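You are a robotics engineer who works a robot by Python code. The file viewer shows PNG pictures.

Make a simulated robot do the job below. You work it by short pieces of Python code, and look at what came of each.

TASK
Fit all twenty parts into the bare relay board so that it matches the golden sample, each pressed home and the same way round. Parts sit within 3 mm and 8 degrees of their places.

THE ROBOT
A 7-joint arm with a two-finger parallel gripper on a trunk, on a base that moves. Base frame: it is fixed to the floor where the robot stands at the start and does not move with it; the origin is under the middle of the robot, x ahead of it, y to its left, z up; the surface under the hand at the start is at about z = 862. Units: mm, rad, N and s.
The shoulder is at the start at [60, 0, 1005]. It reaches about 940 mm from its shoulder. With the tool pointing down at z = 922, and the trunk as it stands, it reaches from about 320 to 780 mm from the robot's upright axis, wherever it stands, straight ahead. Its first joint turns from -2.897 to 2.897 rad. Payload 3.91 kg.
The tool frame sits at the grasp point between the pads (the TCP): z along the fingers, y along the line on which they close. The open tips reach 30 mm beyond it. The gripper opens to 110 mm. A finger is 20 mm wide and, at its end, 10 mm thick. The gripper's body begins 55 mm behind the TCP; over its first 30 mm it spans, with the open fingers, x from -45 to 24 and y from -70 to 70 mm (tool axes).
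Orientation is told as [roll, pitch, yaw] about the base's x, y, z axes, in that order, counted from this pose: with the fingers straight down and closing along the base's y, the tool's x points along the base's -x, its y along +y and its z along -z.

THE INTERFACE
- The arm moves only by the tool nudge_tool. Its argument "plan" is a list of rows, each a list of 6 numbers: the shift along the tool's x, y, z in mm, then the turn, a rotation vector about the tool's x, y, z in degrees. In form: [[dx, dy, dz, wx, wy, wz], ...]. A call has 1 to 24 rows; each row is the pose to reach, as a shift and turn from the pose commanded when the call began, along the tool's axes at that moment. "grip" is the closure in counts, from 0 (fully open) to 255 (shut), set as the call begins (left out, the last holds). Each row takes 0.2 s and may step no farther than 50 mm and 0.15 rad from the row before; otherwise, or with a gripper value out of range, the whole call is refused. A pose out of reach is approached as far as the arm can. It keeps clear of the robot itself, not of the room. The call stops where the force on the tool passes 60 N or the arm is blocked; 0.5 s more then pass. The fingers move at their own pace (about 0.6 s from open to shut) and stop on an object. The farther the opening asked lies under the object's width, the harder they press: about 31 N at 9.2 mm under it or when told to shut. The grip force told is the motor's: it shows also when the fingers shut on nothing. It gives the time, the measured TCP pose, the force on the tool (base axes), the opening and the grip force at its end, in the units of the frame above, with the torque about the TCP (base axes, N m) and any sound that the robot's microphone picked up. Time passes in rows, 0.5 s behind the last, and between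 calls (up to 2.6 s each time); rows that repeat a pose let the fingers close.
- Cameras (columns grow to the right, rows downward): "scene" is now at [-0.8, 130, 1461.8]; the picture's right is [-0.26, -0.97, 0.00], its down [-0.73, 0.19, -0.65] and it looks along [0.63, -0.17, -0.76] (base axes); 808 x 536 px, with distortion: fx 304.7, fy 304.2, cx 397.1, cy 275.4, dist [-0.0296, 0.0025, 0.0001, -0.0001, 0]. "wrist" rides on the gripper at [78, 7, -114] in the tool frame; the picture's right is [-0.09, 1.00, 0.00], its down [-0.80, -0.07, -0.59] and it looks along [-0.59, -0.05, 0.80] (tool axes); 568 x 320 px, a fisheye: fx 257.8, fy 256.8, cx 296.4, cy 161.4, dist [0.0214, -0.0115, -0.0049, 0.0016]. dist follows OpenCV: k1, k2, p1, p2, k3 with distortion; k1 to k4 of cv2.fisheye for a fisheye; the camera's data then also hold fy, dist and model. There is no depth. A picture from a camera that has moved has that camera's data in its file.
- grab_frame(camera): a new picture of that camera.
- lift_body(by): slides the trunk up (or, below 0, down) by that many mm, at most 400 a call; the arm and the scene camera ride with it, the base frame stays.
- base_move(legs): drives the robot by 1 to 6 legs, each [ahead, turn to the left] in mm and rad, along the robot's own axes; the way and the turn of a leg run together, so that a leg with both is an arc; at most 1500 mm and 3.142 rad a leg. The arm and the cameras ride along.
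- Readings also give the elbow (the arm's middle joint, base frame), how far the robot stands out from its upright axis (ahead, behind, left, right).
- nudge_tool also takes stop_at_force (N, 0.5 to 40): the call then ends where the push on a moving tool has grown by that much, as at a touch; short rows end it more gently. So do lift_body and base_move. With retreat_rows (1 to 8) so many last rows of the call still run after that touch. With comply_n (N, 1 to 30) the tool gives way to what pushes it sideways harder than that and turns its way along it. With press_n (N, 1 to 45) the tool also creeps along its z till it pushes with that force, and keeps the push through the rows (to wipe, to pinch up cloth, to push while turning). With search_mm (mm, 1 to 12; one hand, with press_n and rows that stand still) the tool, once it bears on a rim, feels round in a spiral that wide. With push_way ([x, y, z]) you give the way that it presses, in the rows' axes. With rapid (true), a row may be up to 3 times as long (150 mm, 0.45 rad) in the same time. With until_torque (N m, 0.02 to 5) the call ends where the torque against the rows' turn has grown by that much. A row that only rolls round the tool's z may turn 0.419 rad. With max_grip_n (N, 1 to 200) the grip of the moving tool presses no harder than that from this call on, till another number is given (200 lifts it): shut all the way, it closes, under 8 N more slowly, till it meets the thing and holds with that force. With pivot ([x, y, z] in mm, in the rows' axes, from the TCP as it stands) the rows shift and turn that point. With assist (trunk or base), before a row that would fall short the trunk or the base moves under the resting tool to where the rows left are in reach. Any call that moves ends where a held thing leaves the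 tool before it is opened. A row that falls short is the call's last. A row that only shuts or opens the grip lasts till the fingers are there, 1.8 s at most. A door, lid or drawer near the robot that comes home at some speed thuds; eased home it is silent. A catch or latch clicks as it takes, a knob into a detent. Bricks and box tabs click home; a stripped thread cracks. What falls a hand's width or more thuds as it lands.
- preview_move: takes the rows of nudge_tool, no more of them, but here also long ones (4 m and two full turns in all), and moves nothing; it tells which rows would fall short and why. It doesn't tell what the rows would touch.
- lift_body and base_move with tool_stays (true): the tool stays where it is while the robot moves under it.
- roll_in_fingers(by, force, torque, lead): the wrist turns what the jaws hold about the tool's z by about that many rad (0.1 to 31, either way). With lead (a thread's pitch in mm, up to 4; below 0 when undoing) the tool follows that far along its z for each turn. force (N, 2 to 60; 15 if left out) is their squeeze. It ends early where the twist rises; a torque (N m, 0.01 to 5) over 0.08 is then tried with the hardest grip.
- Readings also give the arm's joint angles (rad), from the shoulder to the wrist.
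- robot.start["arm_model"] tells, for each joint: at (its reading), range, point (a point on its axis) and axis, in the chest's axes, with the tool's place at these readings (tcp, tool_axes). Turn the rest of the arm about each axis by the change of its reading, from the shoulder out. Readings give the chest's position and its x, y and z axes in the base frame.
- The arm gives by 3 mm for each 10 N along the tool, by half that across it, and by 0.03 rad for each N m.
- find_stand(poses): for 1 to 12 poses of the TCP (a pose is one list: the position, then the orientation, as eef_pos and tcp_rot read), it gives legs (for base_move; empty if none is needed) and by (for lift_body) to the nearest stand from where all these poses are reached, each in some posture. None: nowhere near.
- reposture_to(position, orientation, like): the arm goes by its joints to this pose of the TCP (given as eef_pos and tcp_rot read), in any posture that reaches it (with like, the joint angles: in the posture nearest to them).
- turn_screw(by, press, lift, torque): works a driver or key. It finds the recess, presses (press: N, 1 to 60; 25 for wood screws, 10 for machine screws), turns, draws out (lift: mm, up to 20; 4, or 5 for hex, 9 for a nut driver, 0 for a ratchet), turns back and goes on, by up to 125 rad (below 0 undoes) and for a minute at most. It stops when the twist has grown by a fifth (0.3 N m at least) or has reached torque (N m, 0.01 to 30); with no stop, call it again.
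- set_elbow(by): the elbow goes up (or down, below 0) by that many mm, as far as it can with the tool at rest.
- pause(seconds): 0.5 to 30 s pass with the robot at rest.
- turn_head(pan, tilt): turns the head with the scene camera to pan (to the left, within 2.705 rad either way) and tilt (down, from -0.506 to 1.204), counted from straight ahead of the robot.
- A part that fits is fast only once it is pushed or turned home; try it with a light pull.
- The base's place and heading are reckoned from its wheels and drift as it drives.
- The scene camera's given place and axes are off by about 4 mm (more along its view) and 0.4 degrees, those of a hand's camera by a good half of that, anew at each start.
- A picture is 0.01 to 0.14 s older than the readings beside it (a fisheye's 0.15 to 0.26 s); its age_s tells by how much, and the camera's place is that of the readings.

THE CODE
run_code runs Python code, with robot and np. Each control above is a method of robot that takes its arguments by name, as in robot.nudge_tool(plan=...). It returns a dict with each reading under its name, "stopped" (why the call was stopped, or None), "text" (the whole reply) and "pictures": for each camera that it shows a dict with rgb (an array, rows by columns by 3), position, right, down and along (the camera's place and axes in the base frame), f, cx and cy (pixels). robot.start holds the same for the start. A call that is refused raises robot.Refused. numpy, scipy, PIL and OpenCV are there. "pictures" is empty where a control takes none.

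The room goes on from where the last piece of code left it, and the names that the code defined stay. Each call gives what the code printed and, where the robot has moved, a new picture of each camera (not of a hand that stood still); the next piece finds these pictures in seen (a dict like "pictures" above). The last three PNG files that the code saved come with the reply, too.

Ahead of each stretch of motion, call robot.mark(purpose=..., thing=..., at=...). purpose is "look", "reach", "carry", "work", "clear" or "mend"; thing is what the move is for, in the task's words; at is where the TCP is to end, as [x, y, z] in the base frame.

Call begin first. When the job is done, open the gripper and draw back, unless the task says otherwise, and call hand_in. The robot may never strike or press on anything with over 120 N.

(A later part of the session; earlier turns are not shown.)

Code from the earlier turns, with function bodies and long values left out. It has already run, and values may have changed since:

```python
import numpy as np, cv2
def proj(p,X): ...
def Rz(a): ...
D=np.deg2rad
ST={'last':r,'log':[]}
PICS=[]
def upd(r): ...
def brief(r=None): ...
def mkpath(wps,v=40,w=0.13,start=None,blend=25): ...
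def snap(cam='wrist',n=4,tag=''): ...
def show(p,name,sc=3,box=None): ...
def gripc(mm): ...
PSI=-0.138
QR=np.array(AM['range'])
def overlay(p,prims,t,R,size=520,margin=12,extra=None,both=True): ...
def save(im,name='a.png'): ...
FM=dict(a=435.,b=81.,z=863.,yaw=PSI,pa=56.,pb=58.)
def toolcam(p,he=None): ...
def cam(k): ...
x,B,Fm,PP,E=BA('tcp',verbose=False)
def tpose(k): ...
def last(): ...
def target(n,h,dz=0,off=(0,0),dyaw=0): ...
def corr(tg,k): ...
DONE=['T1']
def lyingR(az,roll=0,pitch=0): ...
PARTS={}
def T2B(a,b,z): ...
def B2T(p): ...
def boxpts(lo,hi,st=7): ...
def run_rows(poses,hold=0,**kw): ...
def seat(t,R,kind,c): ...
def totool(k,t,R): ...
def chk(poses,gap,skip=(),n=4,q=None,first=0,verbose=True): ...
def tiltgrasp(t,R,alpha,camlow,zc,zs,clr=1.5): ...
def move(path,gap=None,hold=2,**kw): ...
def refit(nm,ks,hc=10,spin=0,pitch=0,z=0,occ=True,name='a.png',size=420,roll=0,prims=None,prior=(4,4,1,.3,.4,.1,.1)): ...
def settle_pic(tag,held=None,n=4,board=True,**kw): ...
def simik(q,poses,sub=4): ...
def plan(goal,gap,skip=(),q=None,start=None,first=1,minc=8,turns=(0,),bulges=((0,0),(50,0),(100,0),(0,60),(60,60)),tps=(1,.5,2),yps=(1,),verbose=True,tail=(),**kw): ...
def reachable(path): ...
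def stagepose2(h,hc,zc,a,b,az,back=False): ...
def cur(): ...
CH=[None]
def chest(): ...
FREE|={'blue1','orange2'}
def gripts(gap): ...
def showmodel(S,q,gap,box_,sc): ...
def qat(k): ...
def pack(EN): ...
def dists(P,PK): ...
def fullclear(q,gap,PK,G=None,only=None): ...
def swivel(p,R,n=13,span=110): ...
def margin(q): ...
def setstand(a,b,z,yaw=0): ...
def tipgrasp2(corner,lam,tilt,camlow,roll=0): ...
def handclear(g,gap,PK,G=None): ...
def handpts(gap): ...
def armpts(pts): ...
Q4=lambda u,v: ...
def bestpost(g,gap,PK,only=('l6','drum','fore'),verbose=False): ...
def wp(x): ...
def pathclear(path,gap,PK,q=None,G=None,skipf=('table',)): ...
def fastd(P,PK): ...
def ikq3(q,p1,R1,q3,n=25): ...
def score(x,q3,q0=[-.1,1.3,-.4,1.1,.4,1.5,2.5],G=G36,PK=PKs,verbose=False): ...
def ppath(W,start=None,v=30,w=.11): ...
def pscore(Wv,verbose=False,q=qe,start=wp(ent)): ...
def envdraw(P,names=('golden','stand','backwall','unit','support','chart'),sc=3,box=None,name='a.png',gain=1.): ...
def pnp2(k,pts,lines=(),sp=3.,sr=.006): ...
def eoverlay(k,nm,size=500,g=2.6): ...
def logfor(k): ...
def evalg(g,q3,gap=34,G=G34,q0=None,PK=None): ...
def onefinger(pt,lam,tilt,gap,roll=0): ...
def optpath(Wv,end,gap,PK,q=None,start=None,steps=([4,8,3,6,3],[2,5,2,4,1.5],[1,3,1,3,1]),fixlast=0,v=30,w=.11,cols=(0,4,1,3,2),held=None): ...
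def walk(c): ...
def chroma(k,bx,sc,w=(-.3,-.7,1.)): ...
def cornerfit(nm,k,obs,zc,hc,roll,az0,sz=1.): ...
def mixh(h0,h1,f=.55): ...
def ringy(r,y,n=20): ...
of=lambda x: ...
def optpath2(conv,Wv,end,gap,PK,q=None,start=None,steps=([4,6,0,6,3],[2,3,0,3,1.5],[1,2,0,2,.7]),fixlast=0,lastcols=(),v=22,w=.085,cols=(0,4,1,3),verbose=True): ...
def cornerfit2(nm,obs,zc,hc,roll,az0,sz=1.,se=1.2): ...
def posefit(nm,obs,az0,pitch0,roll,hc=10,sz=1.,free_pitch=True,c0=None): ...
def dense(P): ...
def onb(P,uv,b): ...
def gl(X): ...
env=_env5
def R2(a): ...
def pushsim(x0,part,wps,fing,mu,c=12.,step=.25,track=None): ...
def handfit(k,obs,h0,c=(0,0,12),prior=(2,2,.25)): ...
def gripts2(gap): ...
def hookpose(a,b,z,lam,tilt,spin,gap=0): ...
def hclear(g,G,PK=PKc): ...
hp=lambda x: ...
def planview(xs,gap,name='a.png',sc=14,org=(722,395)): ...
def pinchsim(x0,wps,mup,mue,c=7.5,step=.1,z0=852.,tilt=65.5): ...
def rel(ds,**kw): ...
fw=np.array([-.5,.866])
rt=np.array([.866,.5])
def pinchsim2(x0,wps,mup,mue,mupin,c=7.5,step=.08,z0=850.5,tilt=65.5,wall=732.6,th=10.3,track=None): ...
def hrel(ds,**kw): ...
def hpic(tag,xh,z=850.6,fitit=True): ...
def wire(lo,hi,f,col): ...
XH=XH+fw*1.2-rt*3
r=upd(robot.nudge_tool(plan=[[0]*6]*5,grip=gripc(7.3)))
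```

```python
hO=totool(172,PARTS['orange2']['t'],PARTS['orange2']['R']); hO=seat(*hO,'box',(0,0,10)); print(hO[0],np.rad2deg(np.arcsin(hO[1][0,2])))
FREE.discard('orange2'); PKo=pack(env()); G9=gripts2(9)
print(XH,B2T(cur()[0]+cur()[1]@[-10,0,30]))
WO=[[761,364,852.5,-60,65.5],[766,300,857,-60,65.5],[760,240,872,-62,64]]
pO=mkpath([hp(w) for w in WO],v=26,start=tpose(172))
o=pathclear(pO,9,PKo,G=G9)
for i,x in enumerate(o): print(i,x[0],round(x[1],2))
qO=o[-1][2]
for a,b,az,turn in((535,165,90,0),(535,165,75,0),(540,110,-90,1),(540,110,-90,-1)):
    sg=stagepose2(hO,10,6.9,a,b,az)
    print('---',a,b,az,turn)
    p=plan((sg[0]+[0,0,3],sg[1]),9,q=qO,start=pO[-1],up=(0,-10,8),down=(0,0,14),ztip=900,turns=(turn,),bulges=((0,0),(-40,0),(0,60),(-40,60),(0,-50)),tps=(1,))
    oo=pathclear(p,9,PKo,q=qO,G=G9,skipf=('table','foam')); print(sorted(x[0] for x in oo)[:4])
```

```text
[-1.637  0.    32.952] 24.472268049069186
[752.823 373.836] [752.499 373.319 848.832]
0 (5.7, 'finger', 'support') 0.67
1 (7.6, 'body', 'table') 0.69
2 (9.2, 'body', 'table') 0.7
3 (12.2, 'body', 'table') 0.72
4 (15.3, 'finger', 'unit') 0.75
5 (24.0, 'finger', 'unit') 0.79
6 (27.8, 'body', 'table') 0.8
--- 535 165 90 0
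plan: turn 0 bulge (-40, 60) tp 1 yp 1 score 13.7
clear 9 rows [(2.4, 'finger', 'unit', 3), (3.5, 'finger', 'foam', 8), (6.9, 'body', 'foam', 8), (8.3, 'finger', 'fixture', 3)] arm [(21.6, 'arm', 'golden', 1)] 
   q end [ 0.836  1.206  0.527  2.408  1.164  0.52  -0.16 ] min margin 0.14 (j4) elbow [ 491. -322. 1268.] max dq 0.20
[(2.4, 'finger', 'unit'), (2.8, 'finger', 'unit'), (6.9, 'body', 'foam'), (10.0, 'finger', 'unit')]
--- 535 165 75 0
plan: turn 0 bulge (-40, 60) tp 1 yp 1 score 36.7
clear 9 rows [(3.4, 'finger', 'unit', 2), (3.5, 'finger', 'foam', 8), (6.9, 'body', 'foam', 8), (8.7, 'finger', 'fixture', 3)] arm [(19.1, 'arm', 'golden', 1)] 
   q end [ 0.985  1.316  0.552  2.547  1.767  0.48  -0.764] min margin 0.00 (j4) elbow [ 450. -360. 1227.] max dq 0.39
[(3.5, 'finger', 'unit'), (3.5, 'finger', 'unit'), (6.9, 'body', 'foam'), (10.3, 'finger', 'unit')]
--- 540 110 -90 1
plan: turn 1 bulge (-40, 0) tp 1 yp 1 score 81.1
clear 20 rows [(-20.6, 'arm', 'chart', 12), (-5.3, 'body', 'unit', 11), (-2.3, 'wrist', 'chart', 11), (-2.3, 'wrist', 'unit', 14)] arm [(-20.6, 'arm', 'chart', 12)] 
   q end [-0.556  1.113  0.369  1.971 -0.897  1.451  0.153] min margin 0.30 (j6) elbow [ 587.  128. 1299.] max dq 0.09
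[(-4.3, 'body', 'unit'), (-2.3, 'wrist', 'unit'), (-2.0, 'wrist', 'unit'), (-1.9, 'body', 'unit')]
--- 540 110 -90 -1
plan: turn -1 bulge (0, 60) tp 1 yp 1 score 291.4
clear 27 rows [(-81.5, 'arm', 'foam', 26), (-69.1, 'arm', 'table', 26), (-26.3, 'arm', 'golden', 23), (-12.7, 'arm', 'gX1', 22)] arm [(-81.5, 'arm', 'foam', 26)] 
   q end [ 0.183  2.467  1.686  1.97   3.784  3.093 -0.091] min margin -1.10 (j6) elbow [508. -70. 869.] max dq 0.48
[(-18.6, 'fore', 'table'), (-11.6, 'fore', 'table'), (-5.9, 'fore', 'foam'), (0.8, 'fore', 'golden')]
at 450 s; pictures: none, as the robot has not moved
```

```python
def fakepart(nm,a,b,az,zc,hc,back=False):
    R=lyingR(D(az)+PSI,np.pi if back else 0); return T2B(a,b,FM['z']+zc)-R@[0,0,hc],R
def bestq(g,gap,PK,q0s,q3s=(-.9,-.6,-.3,0,.3,.6,.9),G=None,skipf=('foam','board','table')):
    G=G or gripts2(gap); best=None
    for q0_ in q0s:
        for q3 in q3s:
            q=ikq3(q0_,*g,q3)
            if q is None: continue
            q=(q+np.pi)%(2*np.pi)-np.pi
            m=np.minimum(q-QR[:,0],QR[:,1]-q).min()
            if m<0: continue
            cl=[c for c in fullclear(q,gap,PK,G) if c[1] not in('finger',)]
            s=min(m*100,cl[0][0]+5)
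            if best is None or s>best[0]: best=(round(s,1),round(m,2),cl[0],q.round(2))
    return best
Q0S=[[0,.8,0,1.5,0,.8,0],[0,.8,0,1.5,1.2,1.2,1.5],[0,.8,0,1.5,-1.2,1.2,-1.5],[0,.6,0,2,0,-.3,0]]
poses={}
for nm,n,zc,al in(('purple2','C3',17,57),('purple3','C5',17,57),('green1','X3',15,57),('green2','X1',15,57)):
    Q=PARTS[nm]; g=tiltgrasp(Q['t'],Q['R'],al,False,zc,FM['z']); h=(g[1].T@(Q['t']-g[0]),g[1].T@Q['R']); poses['pick '+nm]=g; poses['put '+n]=target(n,h)
Q=PARTS['blue1']; g=tiltgrasp(Q['t'],Q['R'],47.5,True,19,FM['z']); h=(g[1].T@(Q['t']-g[0]),g[1].T@Q['R']); poses['pick blue1']=g; poses['put K4']=target('K4',h)
t_,R_=fakepart('orange2',535,112,90,6.9,10); g=tiltgrasp(t_,R_,57,False,15,FM['z']); h=(g[1].T@(t_-g[0]),g[1].T@R_); poses['pick orange2']=g; poses['put X2']=target('X2',h)
sv=set(FREE); FREE.clear()
for A in(-110,-140,-170):
    for Z in(1007,1162):
        setstand(A,6.4,Z); PK=pack(env()); print('== stand',A,Z)
        for n,g in poses.items(): print('   ',n,bestq(g,30,PK,Q0S,q3s=(-.6,0,.6)))
CH[0]=None; FREE.update(sv)
```

```text
k blue1 (30.7, np.float64(0.49), (25.7, 'cam', 'foam'), array([-0.43,  0.71, -0.6 ,  1.91,  1.33,  1.29, -2.51]))
    put K4 (19.5, np.float64(0.29), (14.5, 'body', 'U2'), array([ 0.18,  1.06, -0.6 ,  1.09,  0.08,  1.72, -0.68]))
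    pick orange2 (25.3, np.float64(0.42), (20.3, 'body', 'foam'), array([-0.48,  1.04,  0.  ,  1.12, -0.84,  1.58, -0.83]))
    put X2 (np.float64(4.8), np.float64(0.05), (77.5, 'body', 'board'), array([ 1.06,  0.22,  0.6 ,  2.52, -1.1 , -0.16,  0.63]))
== stand -110 1162
    pick purple2 (23.5, np.float64(0.62), (18.5, 'body', 'foam'), array([0.21, 1.  , 0.  , 1.95, 1.24, 1.05, 0.22]))
    put C3 (np.float64(33.9), np.float64(0.34), (48.0, 'body', 'K2'), array([ 0.95,  0.87,  0.6 ,  2.23,  0.18, -0.3 , -0.96]))
    pick purple3 (23.5, np.float64(0.8), (18.5, 'body', 'foam'), array([0.19, 1.05, 0.  , 1.77, 1.2 , 1.09, 0.36]))
    put C5 (np.float64(23.7), np.float64(0.24), (54.4, 'body', 'X4'), array([ 1.07,  0.85,  0.6 ,  2.33,  0.26, -0.45, -0.89]))
    pick green1 (23.5, np.float64(0.6), (18.5, 'body', 'foam'), array([0.59, 1.13, 0.6 , 1.96, 0.8 , 0.59, 0.54]))
    put X3 (np.float64(14.7), np.float64(0.15), (74.1, 'body', 'X4'), array([ 1.2 ,  0.84,  0.6 ,  2.42,  0.03, -0.43, -0.88]))
    pick green2 (23.6, np.float64(0.83), (18.6, 'body', 'foam'), array([0.49, 1.23, 0.6 , 1.59, 0.63, 0.74, 0.84]))
    put X1 (np.float64(0.7), np.float64(0.01), (76.4, 'body', 'foam'), array([ 0.91,  0.84,  0.6 ,  2.56,  0.2 , -0.68, -0.78]))
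    pick blue1 (30.7, np.float64(0.7), (25.7, 'cam', 'foam'), array([ 0.5 ,  1.09,  0.6 ,  1.85,  0.64,  0.51, -2.3 ]))
    put K4 (19.5, np.float64(0.47), (14.5, 'body', 'U2'), array([ 0.19,  1.32, -0.6 ,  1.04,  0.21,  1.54, -0.64]))
    pick orange2 (25.2, np.float64(0.64), (20.2, 'body', 'foam'), array([-0.75,  1.42, -0.6 ,  0.99, -0.26,  1.32, -0.96]))
    put X2 (np.float64(6.6), np.float64(0.07), (77.5, 'body', 'board'), array([-0.07,  0.84, -0.6 ,  2.5 ,  2.41,  0.89, -2.67]))
== stand -140 1007
    pick purple2 (23.5, np.float64(0.51), (18.5, 'body', 'foam'), array([-0.27,  0.76, -0.6 ,  1.95,  1.33,  1.5 ,  0.44]))
    put C3 (np.float64(41.6), np.float64(0.42), (48.0, 'body', 'K2'), array([-0.11,  0.46, -0.6 ,  2.15,  1.48,  0.53, -1.84]))
    pick purple3 (23.5, np.float64(0.79), (18.5, 'body', 'foam'), array([0.18, 0.75, 0.  , 1.76, 1.08, 1.21, 0.67]))
    put C5 (np.float64(30.6), np.float64(0.31), (54.6, 'body', 'X4'), array([ 1.01,  0.39,  0.6 ,  2.26, -0.81,  0.02,  0.42]))
    pick green1 (23.5, np.float64(0.61), (18.5, 'body', 'foam'), array([0.08, 0.66, 0.  , 1.96, 1.17, 1.13, 0.58]))
    put X3 (np.float64(20.5), np.float64(0.2), (74.1, 'body', 'X4'), array([ 1.13,  0.33,  0.6 ,  2.36,  1.44,  0.13, -2.  ]))
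    pick green2 (23.4, np.float64(0.47), (18.4, 'body', 'foam'), array([-0.33,  0.94, -0.6 ,  1.56,  1.46,  1.53,  0.71]))
    put X1 (np.float64(7.1), np.float64(0.07), (76.4, 'body', 'foam'), array([ 0.85,  0.24,  0.6 ,  2.49, -0.28, -0.11, -0.01]))
    pick blue1 (30.8, np.float64(0.55), (25.8, 'cam', 'foam'), array([-0.41,  0.76, -0.6 ,  1.8 ,  1.34,  1.32, -2.46]))
    put K4 (np.float64(18.5), np.float64(0.18), (14.5, 'body', 'U2'), array([ 0.21,  1.14, -0.6 ,  0.9 ,  0.12,  1.82, -0.67]))
    pick orange2 (25.2, np.float64(0.52), (20.2, 'body', 'foam'), array([-0.71,  1.2 , -0.6 ,  0.94, -0.36,  1.49, -1.12]))
    put X2 (np.float64(12.7), np.float64(0.13), (77.5, 'body', 'board'), array([ 1.  ,  0.28,  0.6 ,  2.44,  2.1 ,  0.1 , -2.53]))
== stand -140 1162
    pick purple2 (23.5, np.float64(0.72), (18.5, 'body', 'foam'), array([0.2 , 1.02, 0.  , 1.85, 1.21, 1.07, 0.3 ]))
    put C3 (np.float64(42.7), np.float64(0.43), (48.0, 'body', 'K2'), array([ 0.91,  0.89,  0.6 ,  2.14,  0.29, -0.25, -1.06]))
    pick purple3 (23.5, np.float64(0.9), (18.5, 'body', 'foam'), array([0.18, 1.08, 0.  , 1.66, 1.17, 1.11, 0.44]))
    put C5 (np.float64(31.8), np.float64(0.32), (54.4, 'body', 'X4'), array([ 1.01,  0.87,  0.6 ,  2.25,  0.35, -0.41, -0.95]))
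    pick green1 (23.5, np.float64(0.7), (18.5, 'body', 'foam'), array([0.56, 1.15, 0.6 , 1.86, 0.74, 0.64, 0.63]))
    put X3 (np.float64(22.0), np.float64(0.22), (74.0, 'body', 'X4'), array([ 1.14,  0.85,  0.6 ,  2.35,  0.1 , -0.39, -0.9 ]))
    pick green2 (23.5, np.float64(0.89), (18.5, 'body', 'foam'), array([0.07, 1.15, 0.  , 1.46, 1.19, 1.12, 0.6 ]))
    put X1 (np.float64(8.9), np.float64(0.09), (76.4, 'body', 'foam'), array([-0.27,  0.84, -0.6 ,  2.48,  2.52,  0.82, -2.56]))
    pick blue1 (np.float64(30.7), np.float64(0.31), (25.9, 'cam', 'foam'), array([-0.41,  1.12, -0.6 ,  1.74,  1.59,  1.33, -2.69]))
    put K4 (19.6, np.float64(0.21), (14.6, 'body', 'U2'), array([ 0.67,  1.39,  0.6 ,  0.84, -0.8 ,  1.79, -0.14]))
    pick orange2 (25.3, np.float64(0.46), (20.3, 'body', 'foam'), array([-0.46,  1.43,  0.  ,  0.78, -0.85,  1.54, -0.81]))
    put X2 (np.float64(14.3), np.float64(0.14), (77.5, 'body', 'board'), array([ 1.01,  0.84,  0.6 ,  2.42,  0.17, -0.51, -0.86]))
== stand -170 1007
    pick purple2 (23.4, np.float64(0.48), (18.4, 'body', 'foam'), array([-0.26,  0.81, -0.6 ,  1.84,  1.35,  1.52,  0.5 ]))
    put C3 (np.float64(50.8), np.float64(0.51), (48.0, 'body', 'K2'), array([ 0.37,  0.45,  0.  ,  2.06, -1.99, -0.3 ,  1.56]))
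    pick purple3 (23.5, np.float64(0.77), (18.5, 'body', 'foam'), array([0.17, 0.8 , 0.  , 1.64, 1.06, 1.24, 0.74]))
    put C5 (np.float64(39.1), np.float64(0.39), (54.4, 'body', 'X4'), array([ 0.96,  0.45,  0.6 ,  2.17, -0.94,  0.07,  0.57]))
    pick green1 (23.5, np.float64(0.71), (18.5, 'body', 'foam'), array([0.07, 0.71, 0.  , 1.85, 1.14, 1.16, 0.64]))
    put X3 (np.float64(28.3), np.float64(0.28), (74.0, 'body', 'X4'), array([ 0.55,  0.32,  0.  ,  2.28,  1.48,  0.28, -1.94]))
    pick green2 (23.4, np.float64(0.45), (18.4, 'body', 'foam'), array([-0.3 ,  1.  , -0.6 ,  1.42,  1.47,  1.55,  0.78]))
    put X1 (np.float64(15.7), np.float64(0.16), (76.4, 'body', 'foam'), array([ 0.82,  0.3 ,  0.6 ,  2.41,  0.2 , -0.07, -0.48]))
    pick blue1 (30.7, np.float64(0.6), (25.7, 'cam', 'foam'), array([-0.39,  0.82, -0.6 ,  1.68,  1.34,  1.35, -2.4 ]))
    put K4 (np.float64(4.1), np.float64(0.04), (14.5, 'body', 'U2'), array([ 0.26,  1.25, -0.6 ,  0.64,  0.15,  1.97, -0.64]))
    pick orange2 (25.3, np.float64(0.3), (20.3, 'body', 'foam'), array([-0.44,  1.25,  0.  ,  0.69, -0.87,  1.71, -1.02]))
    put X2 (np.float64(20.9), np.float64(0.21), (77.4, 'body', 'board'), array([ 0.95,  0.33,  0.6 ,  2.36, -1.  , -0.05,  0.59]))
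== stand -170 1162
    pick purple2 (23.6, np.float64(0.82), (18.6, 'body', 'foam'), array([0.19, 1.05, 0.  , 1.74, 1.18, 1.1 , 0.38]))
    put C3 (np.float64(51.9), np.float64(0.52), (48.0, 'body', 'K2'), array([ 0.87,  0.92,  0.6 ,  2.05,  0.46, -0.21, -1.21]))
    pick purple3 (23.6, np.float64(0.87), (18.6, 'body', 'foam'), array([0.17, 1.12, 0.  , 1.54, 1.14, 1.14, 0.53]))
    put C5 (np.float64(40.3), np.float64(0.4), (54.4, 'body', 'X4'), array([-0.06,  0.89, -0.6 ,  2.16,  2.26,  0.66, -2.29]))
    pick green1 (23.5, np.float64(0.81), (18.5, 'body', 'foam'), array([0.07, 1.05, 0.  , 1.75, 1.26, 1.07, 0.38]))
    put X3 (np.float64(29.8), np.float64(0.3), (74.0, 'body', 'X4'), array([ 1.08,  0.87,  0.6 ,  2.27,  0.18, -0.35, -0.94]))
    pick green2 (23.5, np.float64(0.86), (18.5, 'body', 'foam'), array([0.06, 1.2 , 0.  , 1.32, 1.16, 1.15, 0.69]))
    put X1 (np.float64(17.3), np.float64(0.17), (76.4, 'body', 'foam'), array([ 0.82,  0.85,  0.6 ,  2.39,  0.32, -0.56, -0.83]))
    pick blue1 (30.7, np.float64(0.39), (25.7, 'cam', 'foam'), array([-0.39,  1.16, -0.6 ,  1.62,  1.58,  1.34, -2.62]))
    put K4 (np.float64(18.7), np.float64(0.19), (14.5, 'body', 'U2'), array([ 0.28,  1.51, -0.6 ,  0.54,  0.25,  1.82, -0.56]))
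    pick orange2 (25.3, np.float64(0.34), (20.3, 'body', 'foam'), array([-0.44,  1.6 ,  0.  ,  0.41, -0.87,  1.66, -0.97]))
    put X2 (np.float64(22.5), np.float64(0.22), (77.5, 'body', 'board'), array([-0.13,  0.85, -0.6 ,  2.34,  2.35,  0.78, -2.5 ]))
at 450 s; pictures: none, as the robot has not moved
```

```python
def withpart(G,h,lo=(-7,-8.5,-7.3),hi=(7,8.5,19.6)):
    G=dict(G); G['part']=boxpts(list(lo),list(hi),4)@h[1].T+h[0]; return G
PKo=pack(env()); G9p=withpart(G9,hO)
for a,b in((535,112),(540,125),(535,140)):
    sg=stagepose2(hO,10,6.9,a,b,90); tipc=B2T(sg[0]+sg[1]@[-10,0,30]); print('tip corner',tipc.round(1))
    WO=[[761,364,852.5,-60,65.5],[766,300,857,-60,65.5],[762,232,880,-60,60],[690,192,897,-68,48],[600,b+38,897,-82,49],[a+3,b-13,880,-90,62]]
    pO=mkpath([hp(w) for w in WO]+[(sg[0]+[0,0,3],sg[1])],v=30,start=tpose(172))
    o=pathclear(pO,9,PKo,G=G9p,skipf=('table','foam'))
    print(a,b,len(pO),[(x[0],round(x[1],2)) for x in o],o[-1][2].round(2))
```

```text
tip corner [535.   95.8 862.8]
535 112 16 [((2.2, 'part', 'table'), np.float64(0.67)), ((4.3, 'part', 'table'), np.float64(0.69)), ((6.3, 'part', 'table'), np.float64(0.71)), ((12.6, 'part', 'unit'), np.float64(0.77)), ((13.1, 'part', 'unit'), np.float64(0.8)), ((20.8, 'part', 'unit'), np.float64(0.88)), ((29.0, 'drum', 'golden'), np.float64(0.91)), ((24.7, 'drum', 'golden'), np.float64(0.75)), ((30.9, 'drum', 'golden'), np.float64(0.61)), ((30.7, 'wrist', 'gT1'), np.float64(0.49)), ((35.6, 'wrist', 'gT1'), np.float64(0.37)), ((26.3, 'part', 'foam'), np.float64(0.26)), ((22.2, 'part', 'foam'), np.float64(0.21)), ((18.5, 'part', 'foam'), np.float64(0.17)), ((11.9, 'part', 'foam'), np.float64(0.17)), ((2.9, 'part', 'foam'), np.float64(0.2))] [ 0.87  1.13  0.42  2.36  0.97  0.66 -0.04]
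tip corner [540.  108.8 862.8]
540 125 16 [((2.2, 'part', 'table'), np.float64(0.67)), ((4.2, 'part', 'table'), np.float64(0.69)), ((6.2, 'part', 'table'), np.float64(0.71)), ((12.8, 'part', 'unit'), np.float64(0.76)), ((12.0, 'part', 'unit'), np.float64(0.8)), ((20.9, 'part', 'unit'), np.float64(0.87)), ((28.9, 'part', 'unit'), np.float64(0.93)), ((24.2, 'drum', 'golden'), np.float64(0.77)), ((30.4, 'drum', 'golden'), np.float64(0.63)), ((35.3, 'drum', 'gT1'), np.float64(0.5)), ((38.5, 'part', 'foam'), np.float64(0.38)), ((26.6, 'part', 'foam'), np.float64(0.26)), ((22.3, 'part', 'foam'), np.float64(0.21)), ((18.5, 'part', 'foam'), np.float64(0.18)), ((11.8, 'part', 'foam'), np.float64(0.17)), ((2.9, 'part', 'foam'), np.float64(0.2))] [ 0.86  1.15  0.45  2.36  1.01  0.63 -0.04]
tip corner [535.  123.8 862.8]
535 140 16 [((2.2, 'part', 'table'), np.float64(0.67)), ((4.2, 'part', 'table'), np.float64(0.69)), ((6.2, 'part', 'table'), np.float64(0.71)), ((12.8, 'part', 'unit'), np.float64(0.76)), ((12.0, 'part', 'unit'), np.float64(0.8)), ((20.9, 'part', 'unit'), np.float64(0.87)), ((28.9, 'part', 'unit'), np.float64(0.93)), ((24.2, 'drum', 'golden'), np.float64(0.77)), ((32.0, 'drum', 'golden'), np.float64(0.63)), ((38.8, 'part', 'table'), np.float64(0.49)), ((37.2, 'part', 'foam'), np.float64(0.37)), ((25.9, 'part', 'foam'), np.float64(0.26)), ((22.0, 'part', 'foam'), np.float64(0.2)), ((18.4, 'part', 'foam'), np.float64(0.16)), ((11.8, 'part', 'foam'), np.float64(0.14)), ((2.9, 'part', 'foam'), np.float64(0.18))] [ 0.87  1.17  0.48  2.39  1.05  0.57 -0.08]
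at 450 s; pictures: none, as the robot has not moved
```

```python
a,b=535,112
sg=stagepose2(hO,10,6.9,a,b,90)
WO=[[761,364,852.5,-60,65.5],[766,300,857,-60,65.5],[762,232,880,-60,60],[690,192,897,-68,48],[600,b+38,897,-82,49],[a+3,b-13,880,-90,62]]
robot.mark(purpose='carry',thing='orange terminal block (to the foam, to regrip)',at=list(sg[0]))
p1=mkpath([corr(hp(w),172) for w in ([759,365,852.5,-60,65.5],[764,345,854.5,-60,65.5])],v=7)
r=move(p1,hold=1,stop_at_force=5)
snap(n=8,tag='orange2 drawn out'); k=last(); E[k]=E[172].copy()
save(overlay(toolcam(PICS[k]),PARTS['orange2']['prims'],*hO,size=400,margin=8),'a.png')
```

```text
t 451.5 pos [812.3, 213.5, 877.4] rot [-0.003, 1.144, -1.196] F [1.2, 0.3, -0.5] T [-0.01, 0.04, 0.01] gap 8.2 gf 21.3 stop None
   q [-0.017, 1.377, 0.424, 1.164, 0.696, 1.189, 0.798] elbow [641.8, -56.9, 1200.4]
   >> joints allow a turn about the tool's z of: [2.269, -4.538]
pic 173 wrist orange2 drawn out
at 452 s; pictures: scene, wrist, a.png
```

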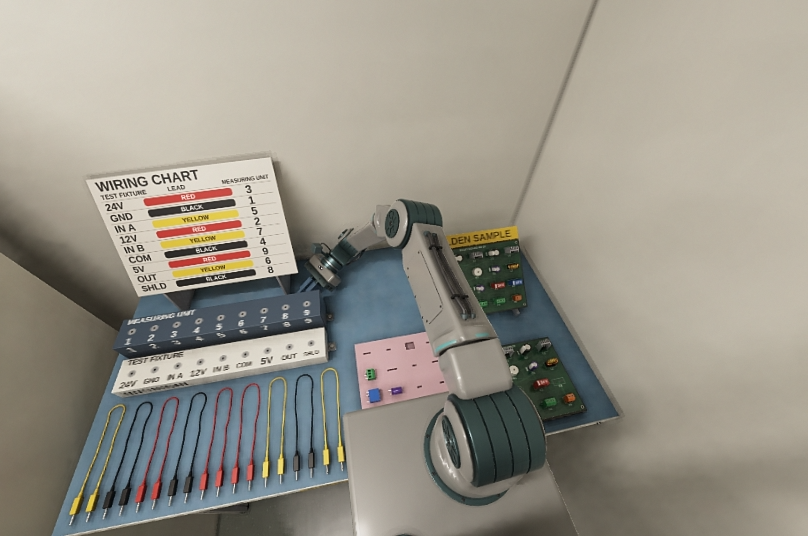

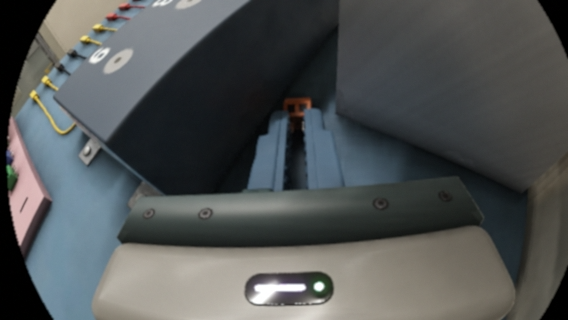

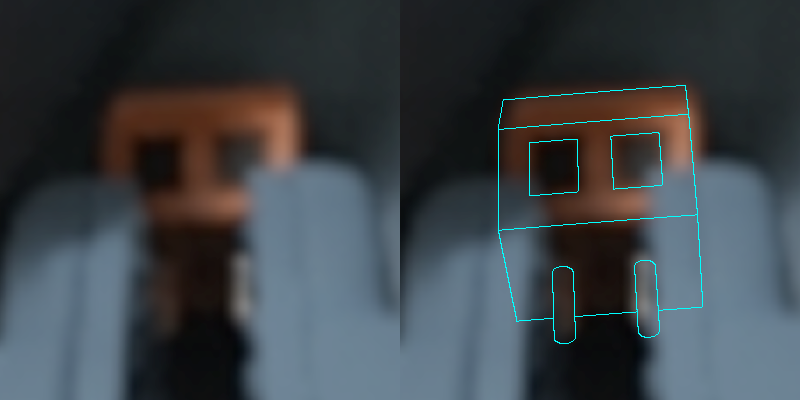

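```python
pO=mkpath([hp(w) for w in WO[1:]]+[(sg[0]+[0,0,4],sg[1])],v=30)
o=pathclear(pO,9,PKo,G=G9p,skipf=('table','foam')); print(min(x[0] for x in o[:-1]),min(x[1] for x in o))
if reachable(pO):
    r=move(pO)
    k=settle_pic('orange2 over foam',(PARTS['orange2']['prims'],hO),board=False)
    save(overlay(toolcam(PICS[k]),PARTS['orange2']['prims'],*hO,size=400,margin=8),'a.png')
    t,R=tpose(k); print('tip corner',B2T(t+R@[-10,0,30]),'part',B2T(t+R@(hO[0]+hO[1]@[0,0,10])))
```

```text
(5.7, 'part', 'table') 0.1671905089805521
t 455.0 pos [538.9, -0.4, 885.7] rot [0.007, 1.146, -1.702] F [0.26, 0.08, -0.19] T [0.0, -0.01, -0.04] gap 8.2 gf 22.1 stop None
   q [0.864, 1.14, 0.407, 2.349, 0.97, 0.668, -0.04] elbow [475.2, -327.5, 1290.9]
   >> joints allow a turn about the tool's z of: [3.316, -4.887]
pic 174 wrist orange2 over foam
pnp 174 2 [ 0.157 -0.169  0.005] [-0.214  0.202 -0.64 ] rms 0.10 | slots 2 
tip corner [535.431  96.654 864.224] part [535.38  112.791 870.647]
at 455 s; pictures: scene, wrist, a.png
```

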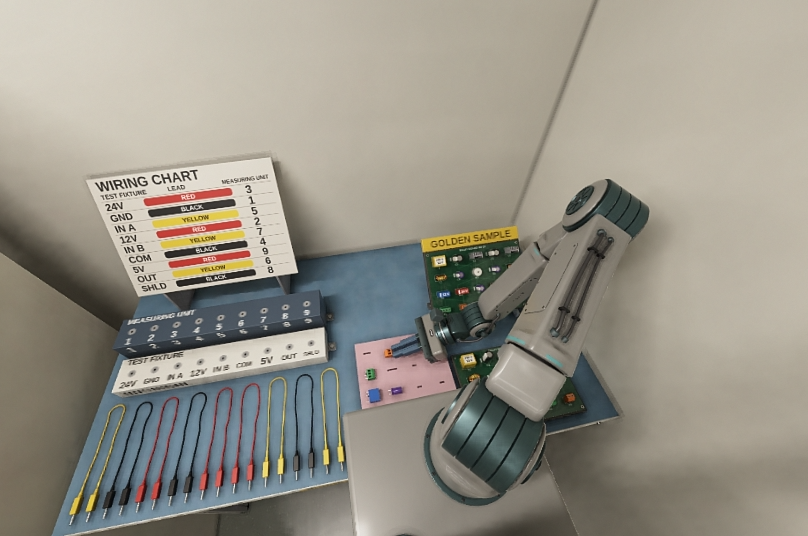

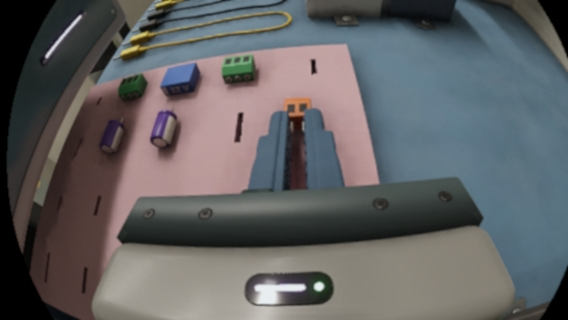

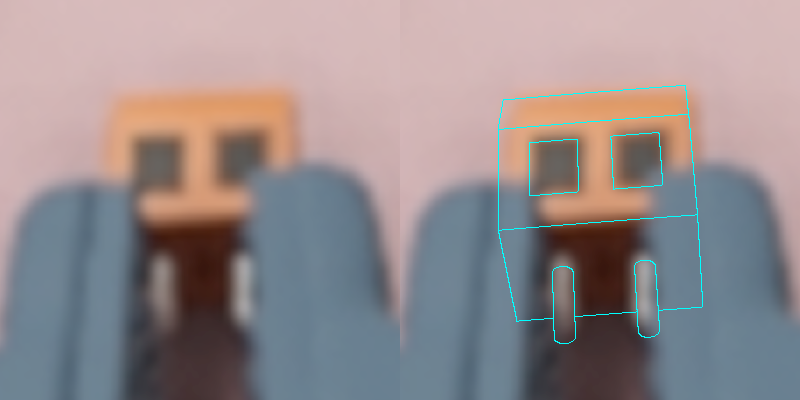

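```python
r=rel([(0,0,-d) for d in(1.2,2.4,3.6,4.8,6)],stop_at_force=2)
robot.mark(purpose='clear',thing='orange terminal block',at=list(cur()[0]+[0,0,40]))
r=upd(robot.nudge_tool(plan=[[0]*6]*3,grip=gripc(24),max_grip_n=200)); brief(r)
k=settle_pic('orange2 laid',board=False,n=6)
t_,R_=fakepart('orange2',535.4,112.8,89,6.9,10); PARTS['orange2'].update(t=t_,R=R_); FREE.add('orange2')
refit('orange2',[k],hc=10,name='a.png')
```

```text
t 456.0 pos [538.4, -0.3, 885.2] rot [0.004, 1.148, -1.702] F [0.0, -0.1, 0.1] T [0.02, 0.01, 0.01] gap 8.2 gf 21.5 stop stopped in row 2: the force on the tool changed by as much as was asked; the commanded pose now lies on the row's line, as far along as the tool got
   q [0.866, 1.141, 0.407, 2.349, 0.97, 0.667, -0.042] elbow [473.2, -324.8, 1289.2]
   >> joints allow a turn about the tool's z of: [3.316, -4.887]
   >> stopped in row 2: the force on the tool changed by as much as was asked; the commanded pose now lies on the row's line, as far along as the tool got
t 457.0 pos [539.5, -1.9, 884.0] rot [0.004, 1.148, -1.702] F [-0.12, 0.0, 0.22] T [-0.01, 0.0, 0.03] gap 24.3 gf 0.1 stop None
   q [0.866, 1.141, 0.407, 2.349, 0.97, 0.667, -0.042] elbow [473.2, -324.8, 1289.2]
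   >> joints allow a turn about the tool's z of: [3.316, -4.887]
pic 175 wrist orange2 laid
too few features
orange2 moved [ 0.947 -1.187  0.   ] az -1.8 spin 0.0 pitch 0.0 roll 0.0 sd [0.3 0.  0.  0. ] cost 84 | c [536.5 111.8 869.2] az 87.2 y axis up 0.0 front up
at 457 s; pictures: scene, wrist, a.png
```

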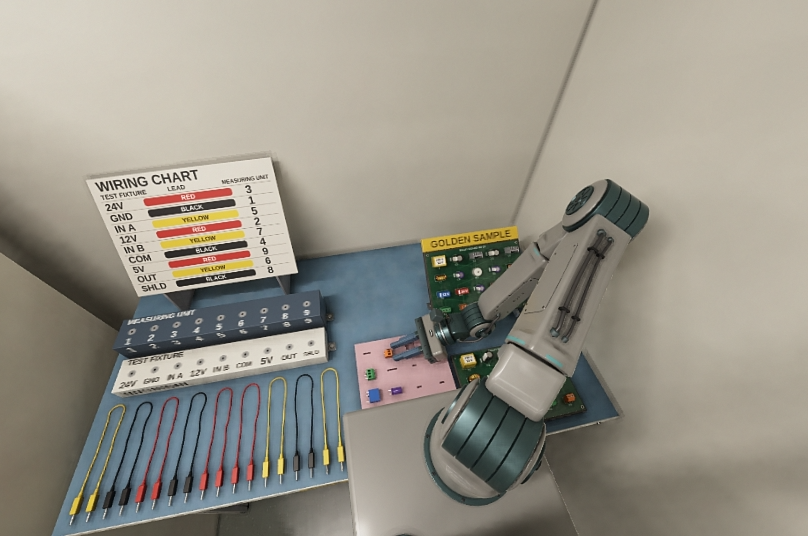

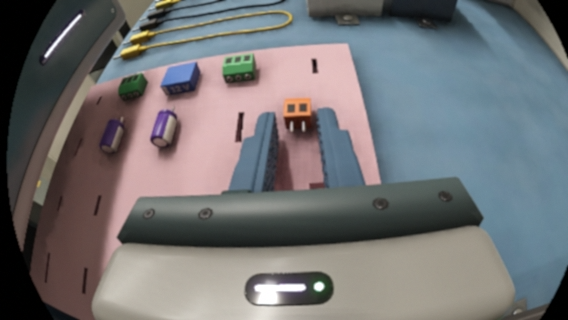

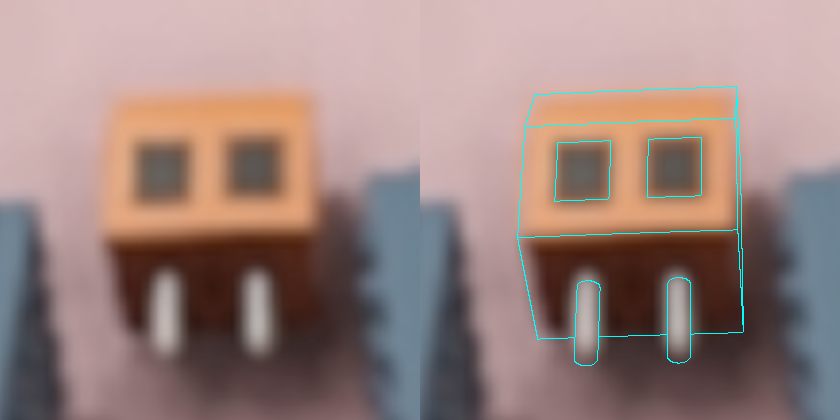

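```python
L=[(l['clock'],tuple(l['robot x, y, heading'])) for l in ST['log'] if 'robot x, y, heading' in l]
prev=None
for c,x in L:
    if prev is None or abs(x[0]-prev[0])>8 or abs(x[2]-prev[2])>.02: print(c,x); prev=x
print(ST['last']['stands out'])
ks=[k for k,p in enumerate(PICS) if p['cam']=='scene']
for k in ks: print(k,PICS[k]['tag'],np.round(PICS[k]['along'],2))
# wrist pictures that look behind the robot
for k,p in enumerate(PICS):
    if p['cam']=='wrist':
        C=cam(k); u=proj(C,np.array([T2B(-450,0,0),T2B(-450,0,600)]))
        if ((u[:,0]>20)&(u[:,0]<548)&(u[:,1]>0)&(u[:,1]<190)).any(): print(k,p['tag'],u.round().tolist())
```

```text
2.5 (-0.9, 1.3, -0.003)
297.4 (88.9, -6.9, -0.136)
340.7 (165.1, -15.3, -0.135)
394.4 (208.2, -25.5, -0.136)
[400.0, 257.0, 258.0, 348.0]
1 start [ 0.63 -0.17 -0.76]
3  [ 0.63 -0.17 -0.76]
4  [-0.15  0.43 -0.89]
5  [-0.19 -0.41 -0.89]
8  [ 0.61 -0.12 -0.78]
16  [ 0.61 -0.12 -0.78]
63 leads [ 0.61 -0.12 -0.78]
102  [ 0.61 -0.13 -0.78]
110 arm shape [ 0.59 -0.21 -0.78]
119 shelf [ 0.59 -0.21 -0.78]
120  [ 0.59 -0.21 -0.78]
122 raised [ 0.59 -0.21 -0.78]
125 closer [ 0.59 -0.21 -0.78]
127 entry [ 0.59 -0.21 -0.78]
156 before orange2 [ 0.59 -0.21 -0.78]
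161 slot [ 0.59 -0.21 -0.78]
169 deep [ 0.59 -0.21 -0.78]
9 T1 hover [[134.0, 109.0], [63.0, 185.0]]
10 T1 grasp [[141.0, 133.0], [74.0, 220.0]]
11 T1 closed [[141.0, 133.0], [75.0, 220.0]]
26 K3 over holes [[263.0, 138.0], [253.0, 242.0]]
27 K3 pressed [[262.0, 140.0], [252.0, 245.0]]
39 black2 pre [[122.0, 43.0], [20.0, 99.0]]
40 black2 open [[131.0, 93.0], [29.0, 144.0]]
41 closed [[131.0, 93.0], [29.0, 144.0]]
48 black1 laid [[499.0, 10.0], [607.0, 53.0]]
57 red1 laid [[111.0, 87.0], [24.0, 159.0]]
60 K2 over holes [[275.0, 51.0], [276.0, 159.0]]
61 K2 touch [[277.0, 56.0], [278.0, 164.0]]
62 K2 pressed [[275.0, 52.0], [277.0, 161.0]]
64 toroid2 pre [[135.0, 164.0], [45.0, 110.0]]
65 toroid2 open [[131.0, 164.0], [39.0, 110.0]]
66 toroid2 closed [[131.0, 166.0], [38.0, 111.0]]
85 purple2 pre [[91.0, 101.0], [13.0, 171.0]]
86 purple2 open [[90.0, 103.0], [11.0, 176.0]]
87 purple2 closed [[90.0, 105.0], [12.0, 178.0]]
88 purple2 laid [[120.0, 75.0], [27.0, 147.0]]
89 toroid1 pre [[90.0, 88.0], [7.0, 157.0]]
90 toroid1 open [[88.0, 90.0], [4.0, 161.0]]
91 toroid1 closed [[88.0, 91.0], [4.0, 161.0]]
92 toroid1 laid [[116.0, 98.0], [32.0, 175.0]]
101 green1 laid [[99.0, -14.0], [26.0, 101.0]]
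103 after base move [[97.0, 17.0], [22.0, 109.0]]
114 purple3 laid [[112.0, 80.0], [22.0, 152.0]]
115 green2 pre [[73.0, 94.0], [-16.0, 125.0]]
116 green2 open [[68.0, 94.0], [-22.0, 125.0]]
117 green2 closed [[68.0, 94.0], [-22.0, 125.0]]
118 green2 laid [[118.0, 146.0], [24.0, 195.0]]
121  [[118.0, 145.0], [24.0, 194.0]]
123 raised [[134.0, 138.0], [52.0, 178.0]]
124 after base move 2 [[124.0, 140.0], [43.0, 179.0]]
126 behind golden entry [[63.0, 53.0], [1.0, 143.0]]
128 entry2 [[64.0, 52.0], [3.0, 140.0]]
129 behind golden mid [[74.0, 50.0], [38.0, 154.0]]
130 behind golden mid 2 [[74.0, 50.0], [38.0, 154.0]]
131 blue2 pre [[299.0, 74.0], [306.0, 167.0]]
132 blue2 open [[305.0, 64.0], [312.0, 159.0]]
133 blue2 closed [[306.0, 63.0], [314.0, 158.0]]
134 K1 over holes [[315.0, 38.0], [312.0, -67.0]]
135 K1 touch [[314.0, 36.0], [311.0, -69.0]]
136 K1 pressed [[317.0, 44.0], [312.0, -62.0]]
137 green3 pre [[267.0, 30.0], [271.0, 126.0]]
138 green3 touch [[273.0, -8.0], [278.0, 92.0]]
139 green3 drag1 [[275.0, 20.0], [280.0, 118.0]]
140 green3 drag1 b [[275.0, 20.0], [280.0, 118.0]]
141 green3 lifted [[275.0, 13.0], [280.0, 110.0]]
142 green3 touch 2 [[271.0, -10.0], [277.0, 89.0]]
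143 green3 touch 3 [[257.0, -8.0], [262.0, 92.0]]
144 green3 touch 4 [[258.0, -8.0], [263.0, 92.0]]
145 green3 drag2 [[262.0, 17.0], [266.0, 115.0]]
146 green3 hook hover [[274.0, -13.0], [280.0, 87.0]]
147 after base move 3 [[269.0, -7.0], [275.0, 92.0]]
148 green3 hooked [[272.0, -16.0], [278.0, 84.0]]
149 green3 swept [[268.0, -5.0], [273.0, 95.0]]
150 green3 raked [[272.0, 50.0], [275.0, 146.0]]
151 green3 open [[390.0, 25.0], [409.0, 124.0]]
152 green3 closed [[390.0, 26.0], [410.0, 124.0]]
153 X4 over holes [[346.0, 50.0], [360.0, -53.0]]
154 X4 touch [[346.0, 33.0], [360.0, -71.0]]
155 X4 pressed [[345.0, 39.0], [359.0, -66.0]]
157 orange2 mouth [[108.0, 162.0], [31.0, 108.0]]
at 457 s; pictures: none, as the robot has not moved
```

```python
ims=[]
for k in (4,5):
    P=PICS[k]; im=P['rgb'].copy()
    for z,col in((0,(255,0,0)),(400,(0,255,0))):
        pts=[T2B(a,b,z) for a,b in [(-410,b) for b in np.arange(-260,280,8)]+[(a,b) for a in np.arange(-410,-100,8) for b in(-260,275)]]
        for u in proj(P,np.array(pts)):
            if np.isfinite(u).all() and abs(u).max()<2000: cv2.circle(im,(int(u[0]),int(u[1])),1,col,-1)
    ims.append(im)
save(np.hstack(ims),'a.png')
```

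```text
at 457 s; pictures: a.png
```

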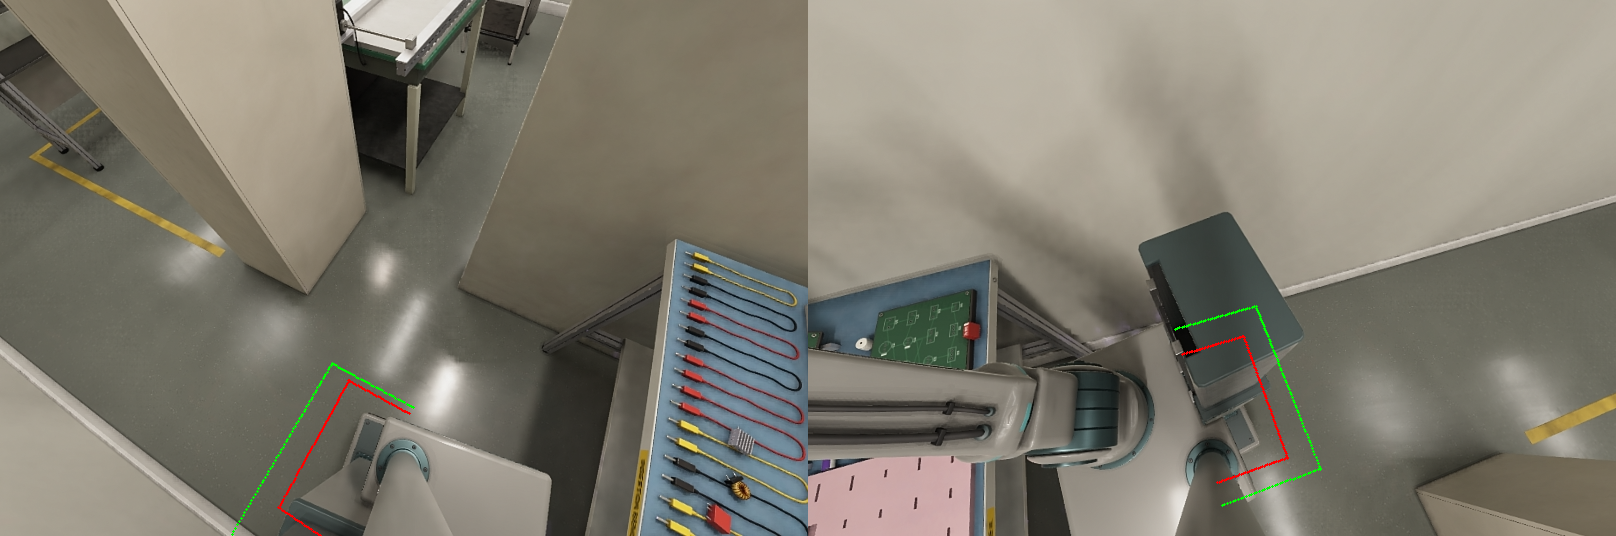

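```python
def pickpose(nm,al,camlow,zc):
    Q=PARTS[nm]; g=tiltgrasp(Q['t'],Q['R'],al,camlow,zc,FM['z']); return g,(g[1].T@(Q['t']-g[0]),g[1].T@Q['R'])
def pre(g,back=6,up=16): 
    z=g[1][:,2]*[1,1,0]; z/=np.linalg.norm(z); return g[0]-z*back+[0,0,up],g[1]
def chain(A,Z,SEQ,verbose=False):
    svF,svD=set(FREE),list(DONE); p,R=cur(); q=np.array(ST['last']['joint angles'])
    up=(p+[0,0,45],R); q=simik(q,mkpath([up]))[-1][0]
    dA=A-B2T(chest()[0])[0]; dZ=Z-chest()[0][2]; st=(up[0]+Rz(PSI)@[dA,0,dZ],R); setstand(A,6.4,Z); tot=0
    try:
        for nm,n,al,cl,zc,gap,t1,t2 in SEQ:
            g,h=pickpose(nm,al,cl,zc)
            p1=plan(pre(g),gap+9,(nm,),q=q,start=st,up=(0,0,30),down=(0,0,12),ztip=925,tail=[g],turns=t1,verbose=False,bulges=((0,0),(50,0)),tps=(1,.5,2))
            c1,m1=plan.c,chk.mar; s1=simik(q,p1+[g]); d1=np.abs(np.diff([q]+[s[0] for s in s1],axis=0)); q=s1[-1][0]; qa=q; FREE.discard(nm)
            p2=plan(target(n,h,11),gap,q=q,start=g,up=(0,0,28),down=(0,0,28),ztip=935,tail=[target(n,h)],turns=t2,verbose=False,bulges=((0,0),(50,0)),tps=(1,.5,2))
            c2,m2=plan.c,chk.mar; s2=simik(q,p2+[target(n,h)]); d2=np.abs(np.diff([q]+[s[0] for s in s2],axis=0)); q=s2[-1][0]; st=target(n,h); DONE.append(n)
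            print(' ',nm,'rows',len(p1),'c %.0f m %.2f dq %.2f'%(c1,m1,d1.max()),qa.round(2),'|',n,'rows',len(p2),'c %.0f m %.2f dq %.2f'%(c2,m2,d2.max()),q.round(2)); tot+=d1.sum()+d2.sum()
    finally:
        FREE.clear(); FREE.update(svF); DONE[:]=svD; CH[0]=None
    print('  total joint travel %.1f'%tot)
SEQ=[('purple2','C3',57,False,17,14.4,(0,),(0,)),('purple3','C5',57,False,17,14.4,(0,),(0,)),('green1','X3',57,False,15,24,(0,),(0,)),('green2','X1',57,False,15,24,(0,),(0,)),('blue1','K4',47.5,True,19,28,(0,),(0,)),('orange2','X2',57,False,15,16,(-1,1),(0,))]
import time
for A,Z in((-145,1162),(-145,1007)):
    t0=time.time(); print(A,Z); chain(A,Z,SEQ); print(time.time()-t0)
```

```text
-145 1162
  purple2 rows 7 c 18 m 0.11 dq 0.13 [0.51 1.08 0.4  1.83 0.88 0.81 0.5 ] | C3 rows 18 c 17 m 0.43 dq 0.16 [ 0.64  0.8   0.29  2.12 -0.48 -0.27 -0.14]
  purple3 rows 18 c 12 m 0.43 dq 0.15 [0.43 1.13 0.35 1.64 0.86 0.9  0.61] | C5 rows 17 c 17 m 0.32 dq 0.18 [ 0.56  0.75  0.08  2.23 -0.38 -0.41  0.01]
  green1 rows 17 c 15 m 0.33 dq 0.17 [0.39 1.08 0.39 1.84 0.98 0.77 0.47] | X3 rows 18 c 15 m 0.22 dq 0.19 [ 0.76  0.74  0.19  2.33 -0.49 -0.44 -0.15]
  green2 rows 17 c 14 m 0.22 dq 0.19 [0.26 1.19 0.3  1.44 0.92 0.95 0.73] | X1 rows 18 c 15 m 0.09 dq 0.21 [ 0.19  0.72 -0.11  2.46 -0.35 -0.63  0.1 ]
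  blue1 rows 13 c 18 m 0.08 dq 0.19 [ 0.13  1.01  0.14  1.72 -2.04 -0.82  0.59] | K4 rows 18 c 11 m 0.16 dq 0.16 [ 0.15  1.47 -0.85  0.8  -2.69 -1.71  2.44]
  orange2 rows 13 c 10 m -0.22 dq 0.11 [-0.69  1.62 -0.91  0.63 -3.08 -1.51  2.02] | X2 rows 18 c 15 m -0.20 dq 0.31 [ 0.04  0.78 -0.44  2.41 -0.7  -0.73  0.43]
  total joint travel 75.8
14.417662620544434
-145 1007
  purple2 rows 9 c 18 m 0.11 dq 0.13 [0.59 0.74 0.5  1.93 0.83 0.95 0.76] | C3 rows 18 c 17 m 0.44 dq 0.23 [ 0.98  0.5   0.7   2.13 -0.14  0.11 -0.43]
  purple3 rows 18 c 12 m 0.46 dq 0.22 [0.5  0.81 0.44 1.74 0.81 1.02 0.85] | C5 rows 17 c 17 m 0.33 dq 0.25 [ 0.96  0.39  0.55  2.25 -0.04  0.02 -0.33]
  green1 rows 17 c 15 m 0.35 dq 0.28 [0.41 0.71 0.42 1.94 0.96 0.94 0.72] | X3 rows 18 c 15 m 0.22 dq 0.36 [ 1.32  0.4   0.84  2.35  0.47  0.03 -1.06]
  green2 rows 18 c 14 m 0.25 dq 0.43 [0.24 0.87 0.27 1.54 0.93 1.09 0.9 ] | X1 rows 18 c 15 m 0.09 dq 0.55 [ 1.06  0.3   0.84  2.48  0.53 -0.11 -0.85]
  blue1 rows 13 c 18 m 0.11 dq 0.12 [ 0.74  1.    1.05  1.78  0.01  0.67 -1.55] | K4 rows 18 c 11 m 0.11 dq 0.12 [ 0.49  1.09  0.11  0.87 -0.38  1.88 -0.38]
  orange2 rows 13 c 17 m 0.09 dq 0.08 [-0.36  1.2   0.22  0.82 -1.02  1.77 -0.88] | X2 rows 18 c 15 m 0.15 dq 0.16 [ 1.21  0.35  0.85  2.43  0.35 -0.05 -0.81]
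  total joint travel 82.9
14.984132289886475
at 457 s; pictures: none, as the robot has not moved
```

```python
S_={s[0]:s for s in SEQ}
for A,order in((-150,('purple2','purple3','green1','green2','orange2','blue1')),(-150,('purple2','purple3','orange2','green1','green2','blue1'))):
    print(A,order); chain(A,1162,[S_[o] for o in order])
```

```text
-150 ('purple2', 'purple3', 'green1', 'green2', 'orange2', 'blue1')
  purple2 rows 7 c 18 m 0.11 dq 0.13 [0.51 1.09 0.39 1.81 0.88 0.82 0.51] | C3 rows 18 c 17 m 0.45 dq 0.16 [ 0.64  0.81  0.29  2.11 -0.48 -0.26 -0.14]
  purple3 rows 18 c 12 m 0.45 dq 0.15 [0.43 1.13 0.35 1.62 0.86 0.91 0.63] | C5 rows 17 c 17 m 0.34 dq 0.18 [ 0.55  0.75  0.09  2.22 -0.38 -0.4   0.01]
  green1 rows 17 c 15 m 0.34 dq 0.17 [0.39 1.08 0.39 1.83 0.97 0.78 0.49] | X3 rows 18 c 15 m 0.23 dq 0.19 [ 0.75  0.75  0.2   2.32 -0.48 -0.43 -0.15]
  green2 rows 17 c 14 m 0.24 dq 0.19 [0.26 1.19 0.3  1.41 0.91 0.96 0.74] | X1 rows 18 c 15 m 0.10 dq 0.21 [ 0.19  0.72 -0.1   2.45 -0.35 -0.62  0.1 ]
  orange2 rows 17 c 18 m 0.11 dq 0.28 [-0.36  1.54  0.32  0.56 -1.14  1.72 -0.82] | X2 rows 18 c 15 m 0.16 dq 0.18 [ 0.57  0.73  0.14  2.4  -0.34 -0.52 -0.14]
  blue1 rows 13 c 18 m 0.15 dq 0.16 [ 0.83  1.63  1.29  1.7  -0.93  0.73 -1.08] | K4 rows 18 c 11 m 0.18 dq 0.16 [ 0.63  1.42  0.56  0.76 -0.78  1.82 -0.18]
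  total joint travel 80.9
-150 ('purple2', 'purple3', 'orange2', 'green1', 'green2', 'blue1')
  purple2 rows 7 c 18 m 0.11 dq 0.13 [0.51 1.09 0.39 1.81 0.88 0.82 0.51] | C3 rows 18 c 17 m 0.45 dq 0.16 [ 0.64  0.81  0.29  2.11 -0.48 -0.26 -0.14]
  purple3 rows 18 c 12 m 0.45 dq 0.15 [0.43 1.13 0.35 1.62 0.86 0.91 0.63] | C5 rows 17 c 17 m 0.34 dq 0.18 [ 0.55  0.75  0.09  2.22 -0.38 -0.4   0.01]
  orange2 rows 18 c 17 m 0.27 dq 0.22 [-0.37  1.54  0.26  0.56 -1.09  1.71 -0.83] | X2 rows 18 c 15 m 0.16 dq 0.22 [ 0.53  0.73  0.1   2.4  -0.37 -0.53 -0.09]
  green1 rows 17 c 15 m 0.16 dq 0.18 [0.29 1.06 0.27 1.83 1.09 0.86 0.42] | X3 rows 18 c 15 m 0.23 dq 0.22 [ 0.84  0.76  0.29  2.32 -0.37 -0.41 -0.29]
  green2 rows 17 c 14 m 0.24 dq 0.23 [0.18 1.18 0.18 1.41 1.02 1.02 0.69] | X1 rows 18 c 15 m 0.10 dq 0.20 [ 0.3   0.72  0.01  2.45 -0.27 -0.6  -0.02]
  blue1 rows 13 c 18 m 0.10 dq 0.25 [ 0.23  1.03  0.27  1.7  -2.18 -0.75  0.68] | K4 rows 18 c 11 m 0.10 dq 0.16 [ 0.19  1.47 -0.77  0.76 -2.75 -1.72  2.48]
  total joint travel 81.9
at 457 s; pictures: none, as the robot has not moved
```

```python
p,R=cur()
upg=hp([545,92,905,-90,57])
pu=mkpath([(p+[0,0,14],R),upg],v=24)
o=pathclear(pu,24,pack(env()),skipf=('foam',)); print([(x[0],round(x[1],2)) for x in o])
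if reachable(pu):
    r=run_rows(pu)
    g,h=pickpose('purple2',57,False,17)
    robot.mark(purpose='reach',thing='purple capacitor (base backs up to reach the front rows)',at=list(g[0]))
    r=upd(robot.base_move(legs=[[-356,0]])); brief(r); print(r['robot x, y, heading'])
    snap(n=6,tag='after base move 4'); k=last(); show(PICS[k],'a.png',sc=2)
    print(B2T(chest()[0]))
```

```text
[((3.3, 'finger', 'orange2'), np.float64(0.19)), ((20.8, 'finger', 'orange2'), np.float64(0.13)), ((29.0, 'finger', 'orange2'), np.float64(0.11))]
t 460.6 pos [184.3, 45.0, 930.3] rot [0.004, 0.992, -1.714] F [-0.1, 0.0, 0.9] T [0.0, 0.02, 0.0] gap 24.3 gf 0.1 stop None
   q [0.827, 0.904, 0.466, 2.454, 1.042, 0.602, 0.056] elbow [97.9, -232.0, 1370.3]
[-155.3, 27.2, -0.136]
pic 176 wrist after base move 4
[-158.471    4.203 1162.3  ]
at 461 s; pictures: scene, wrist, a.png
```

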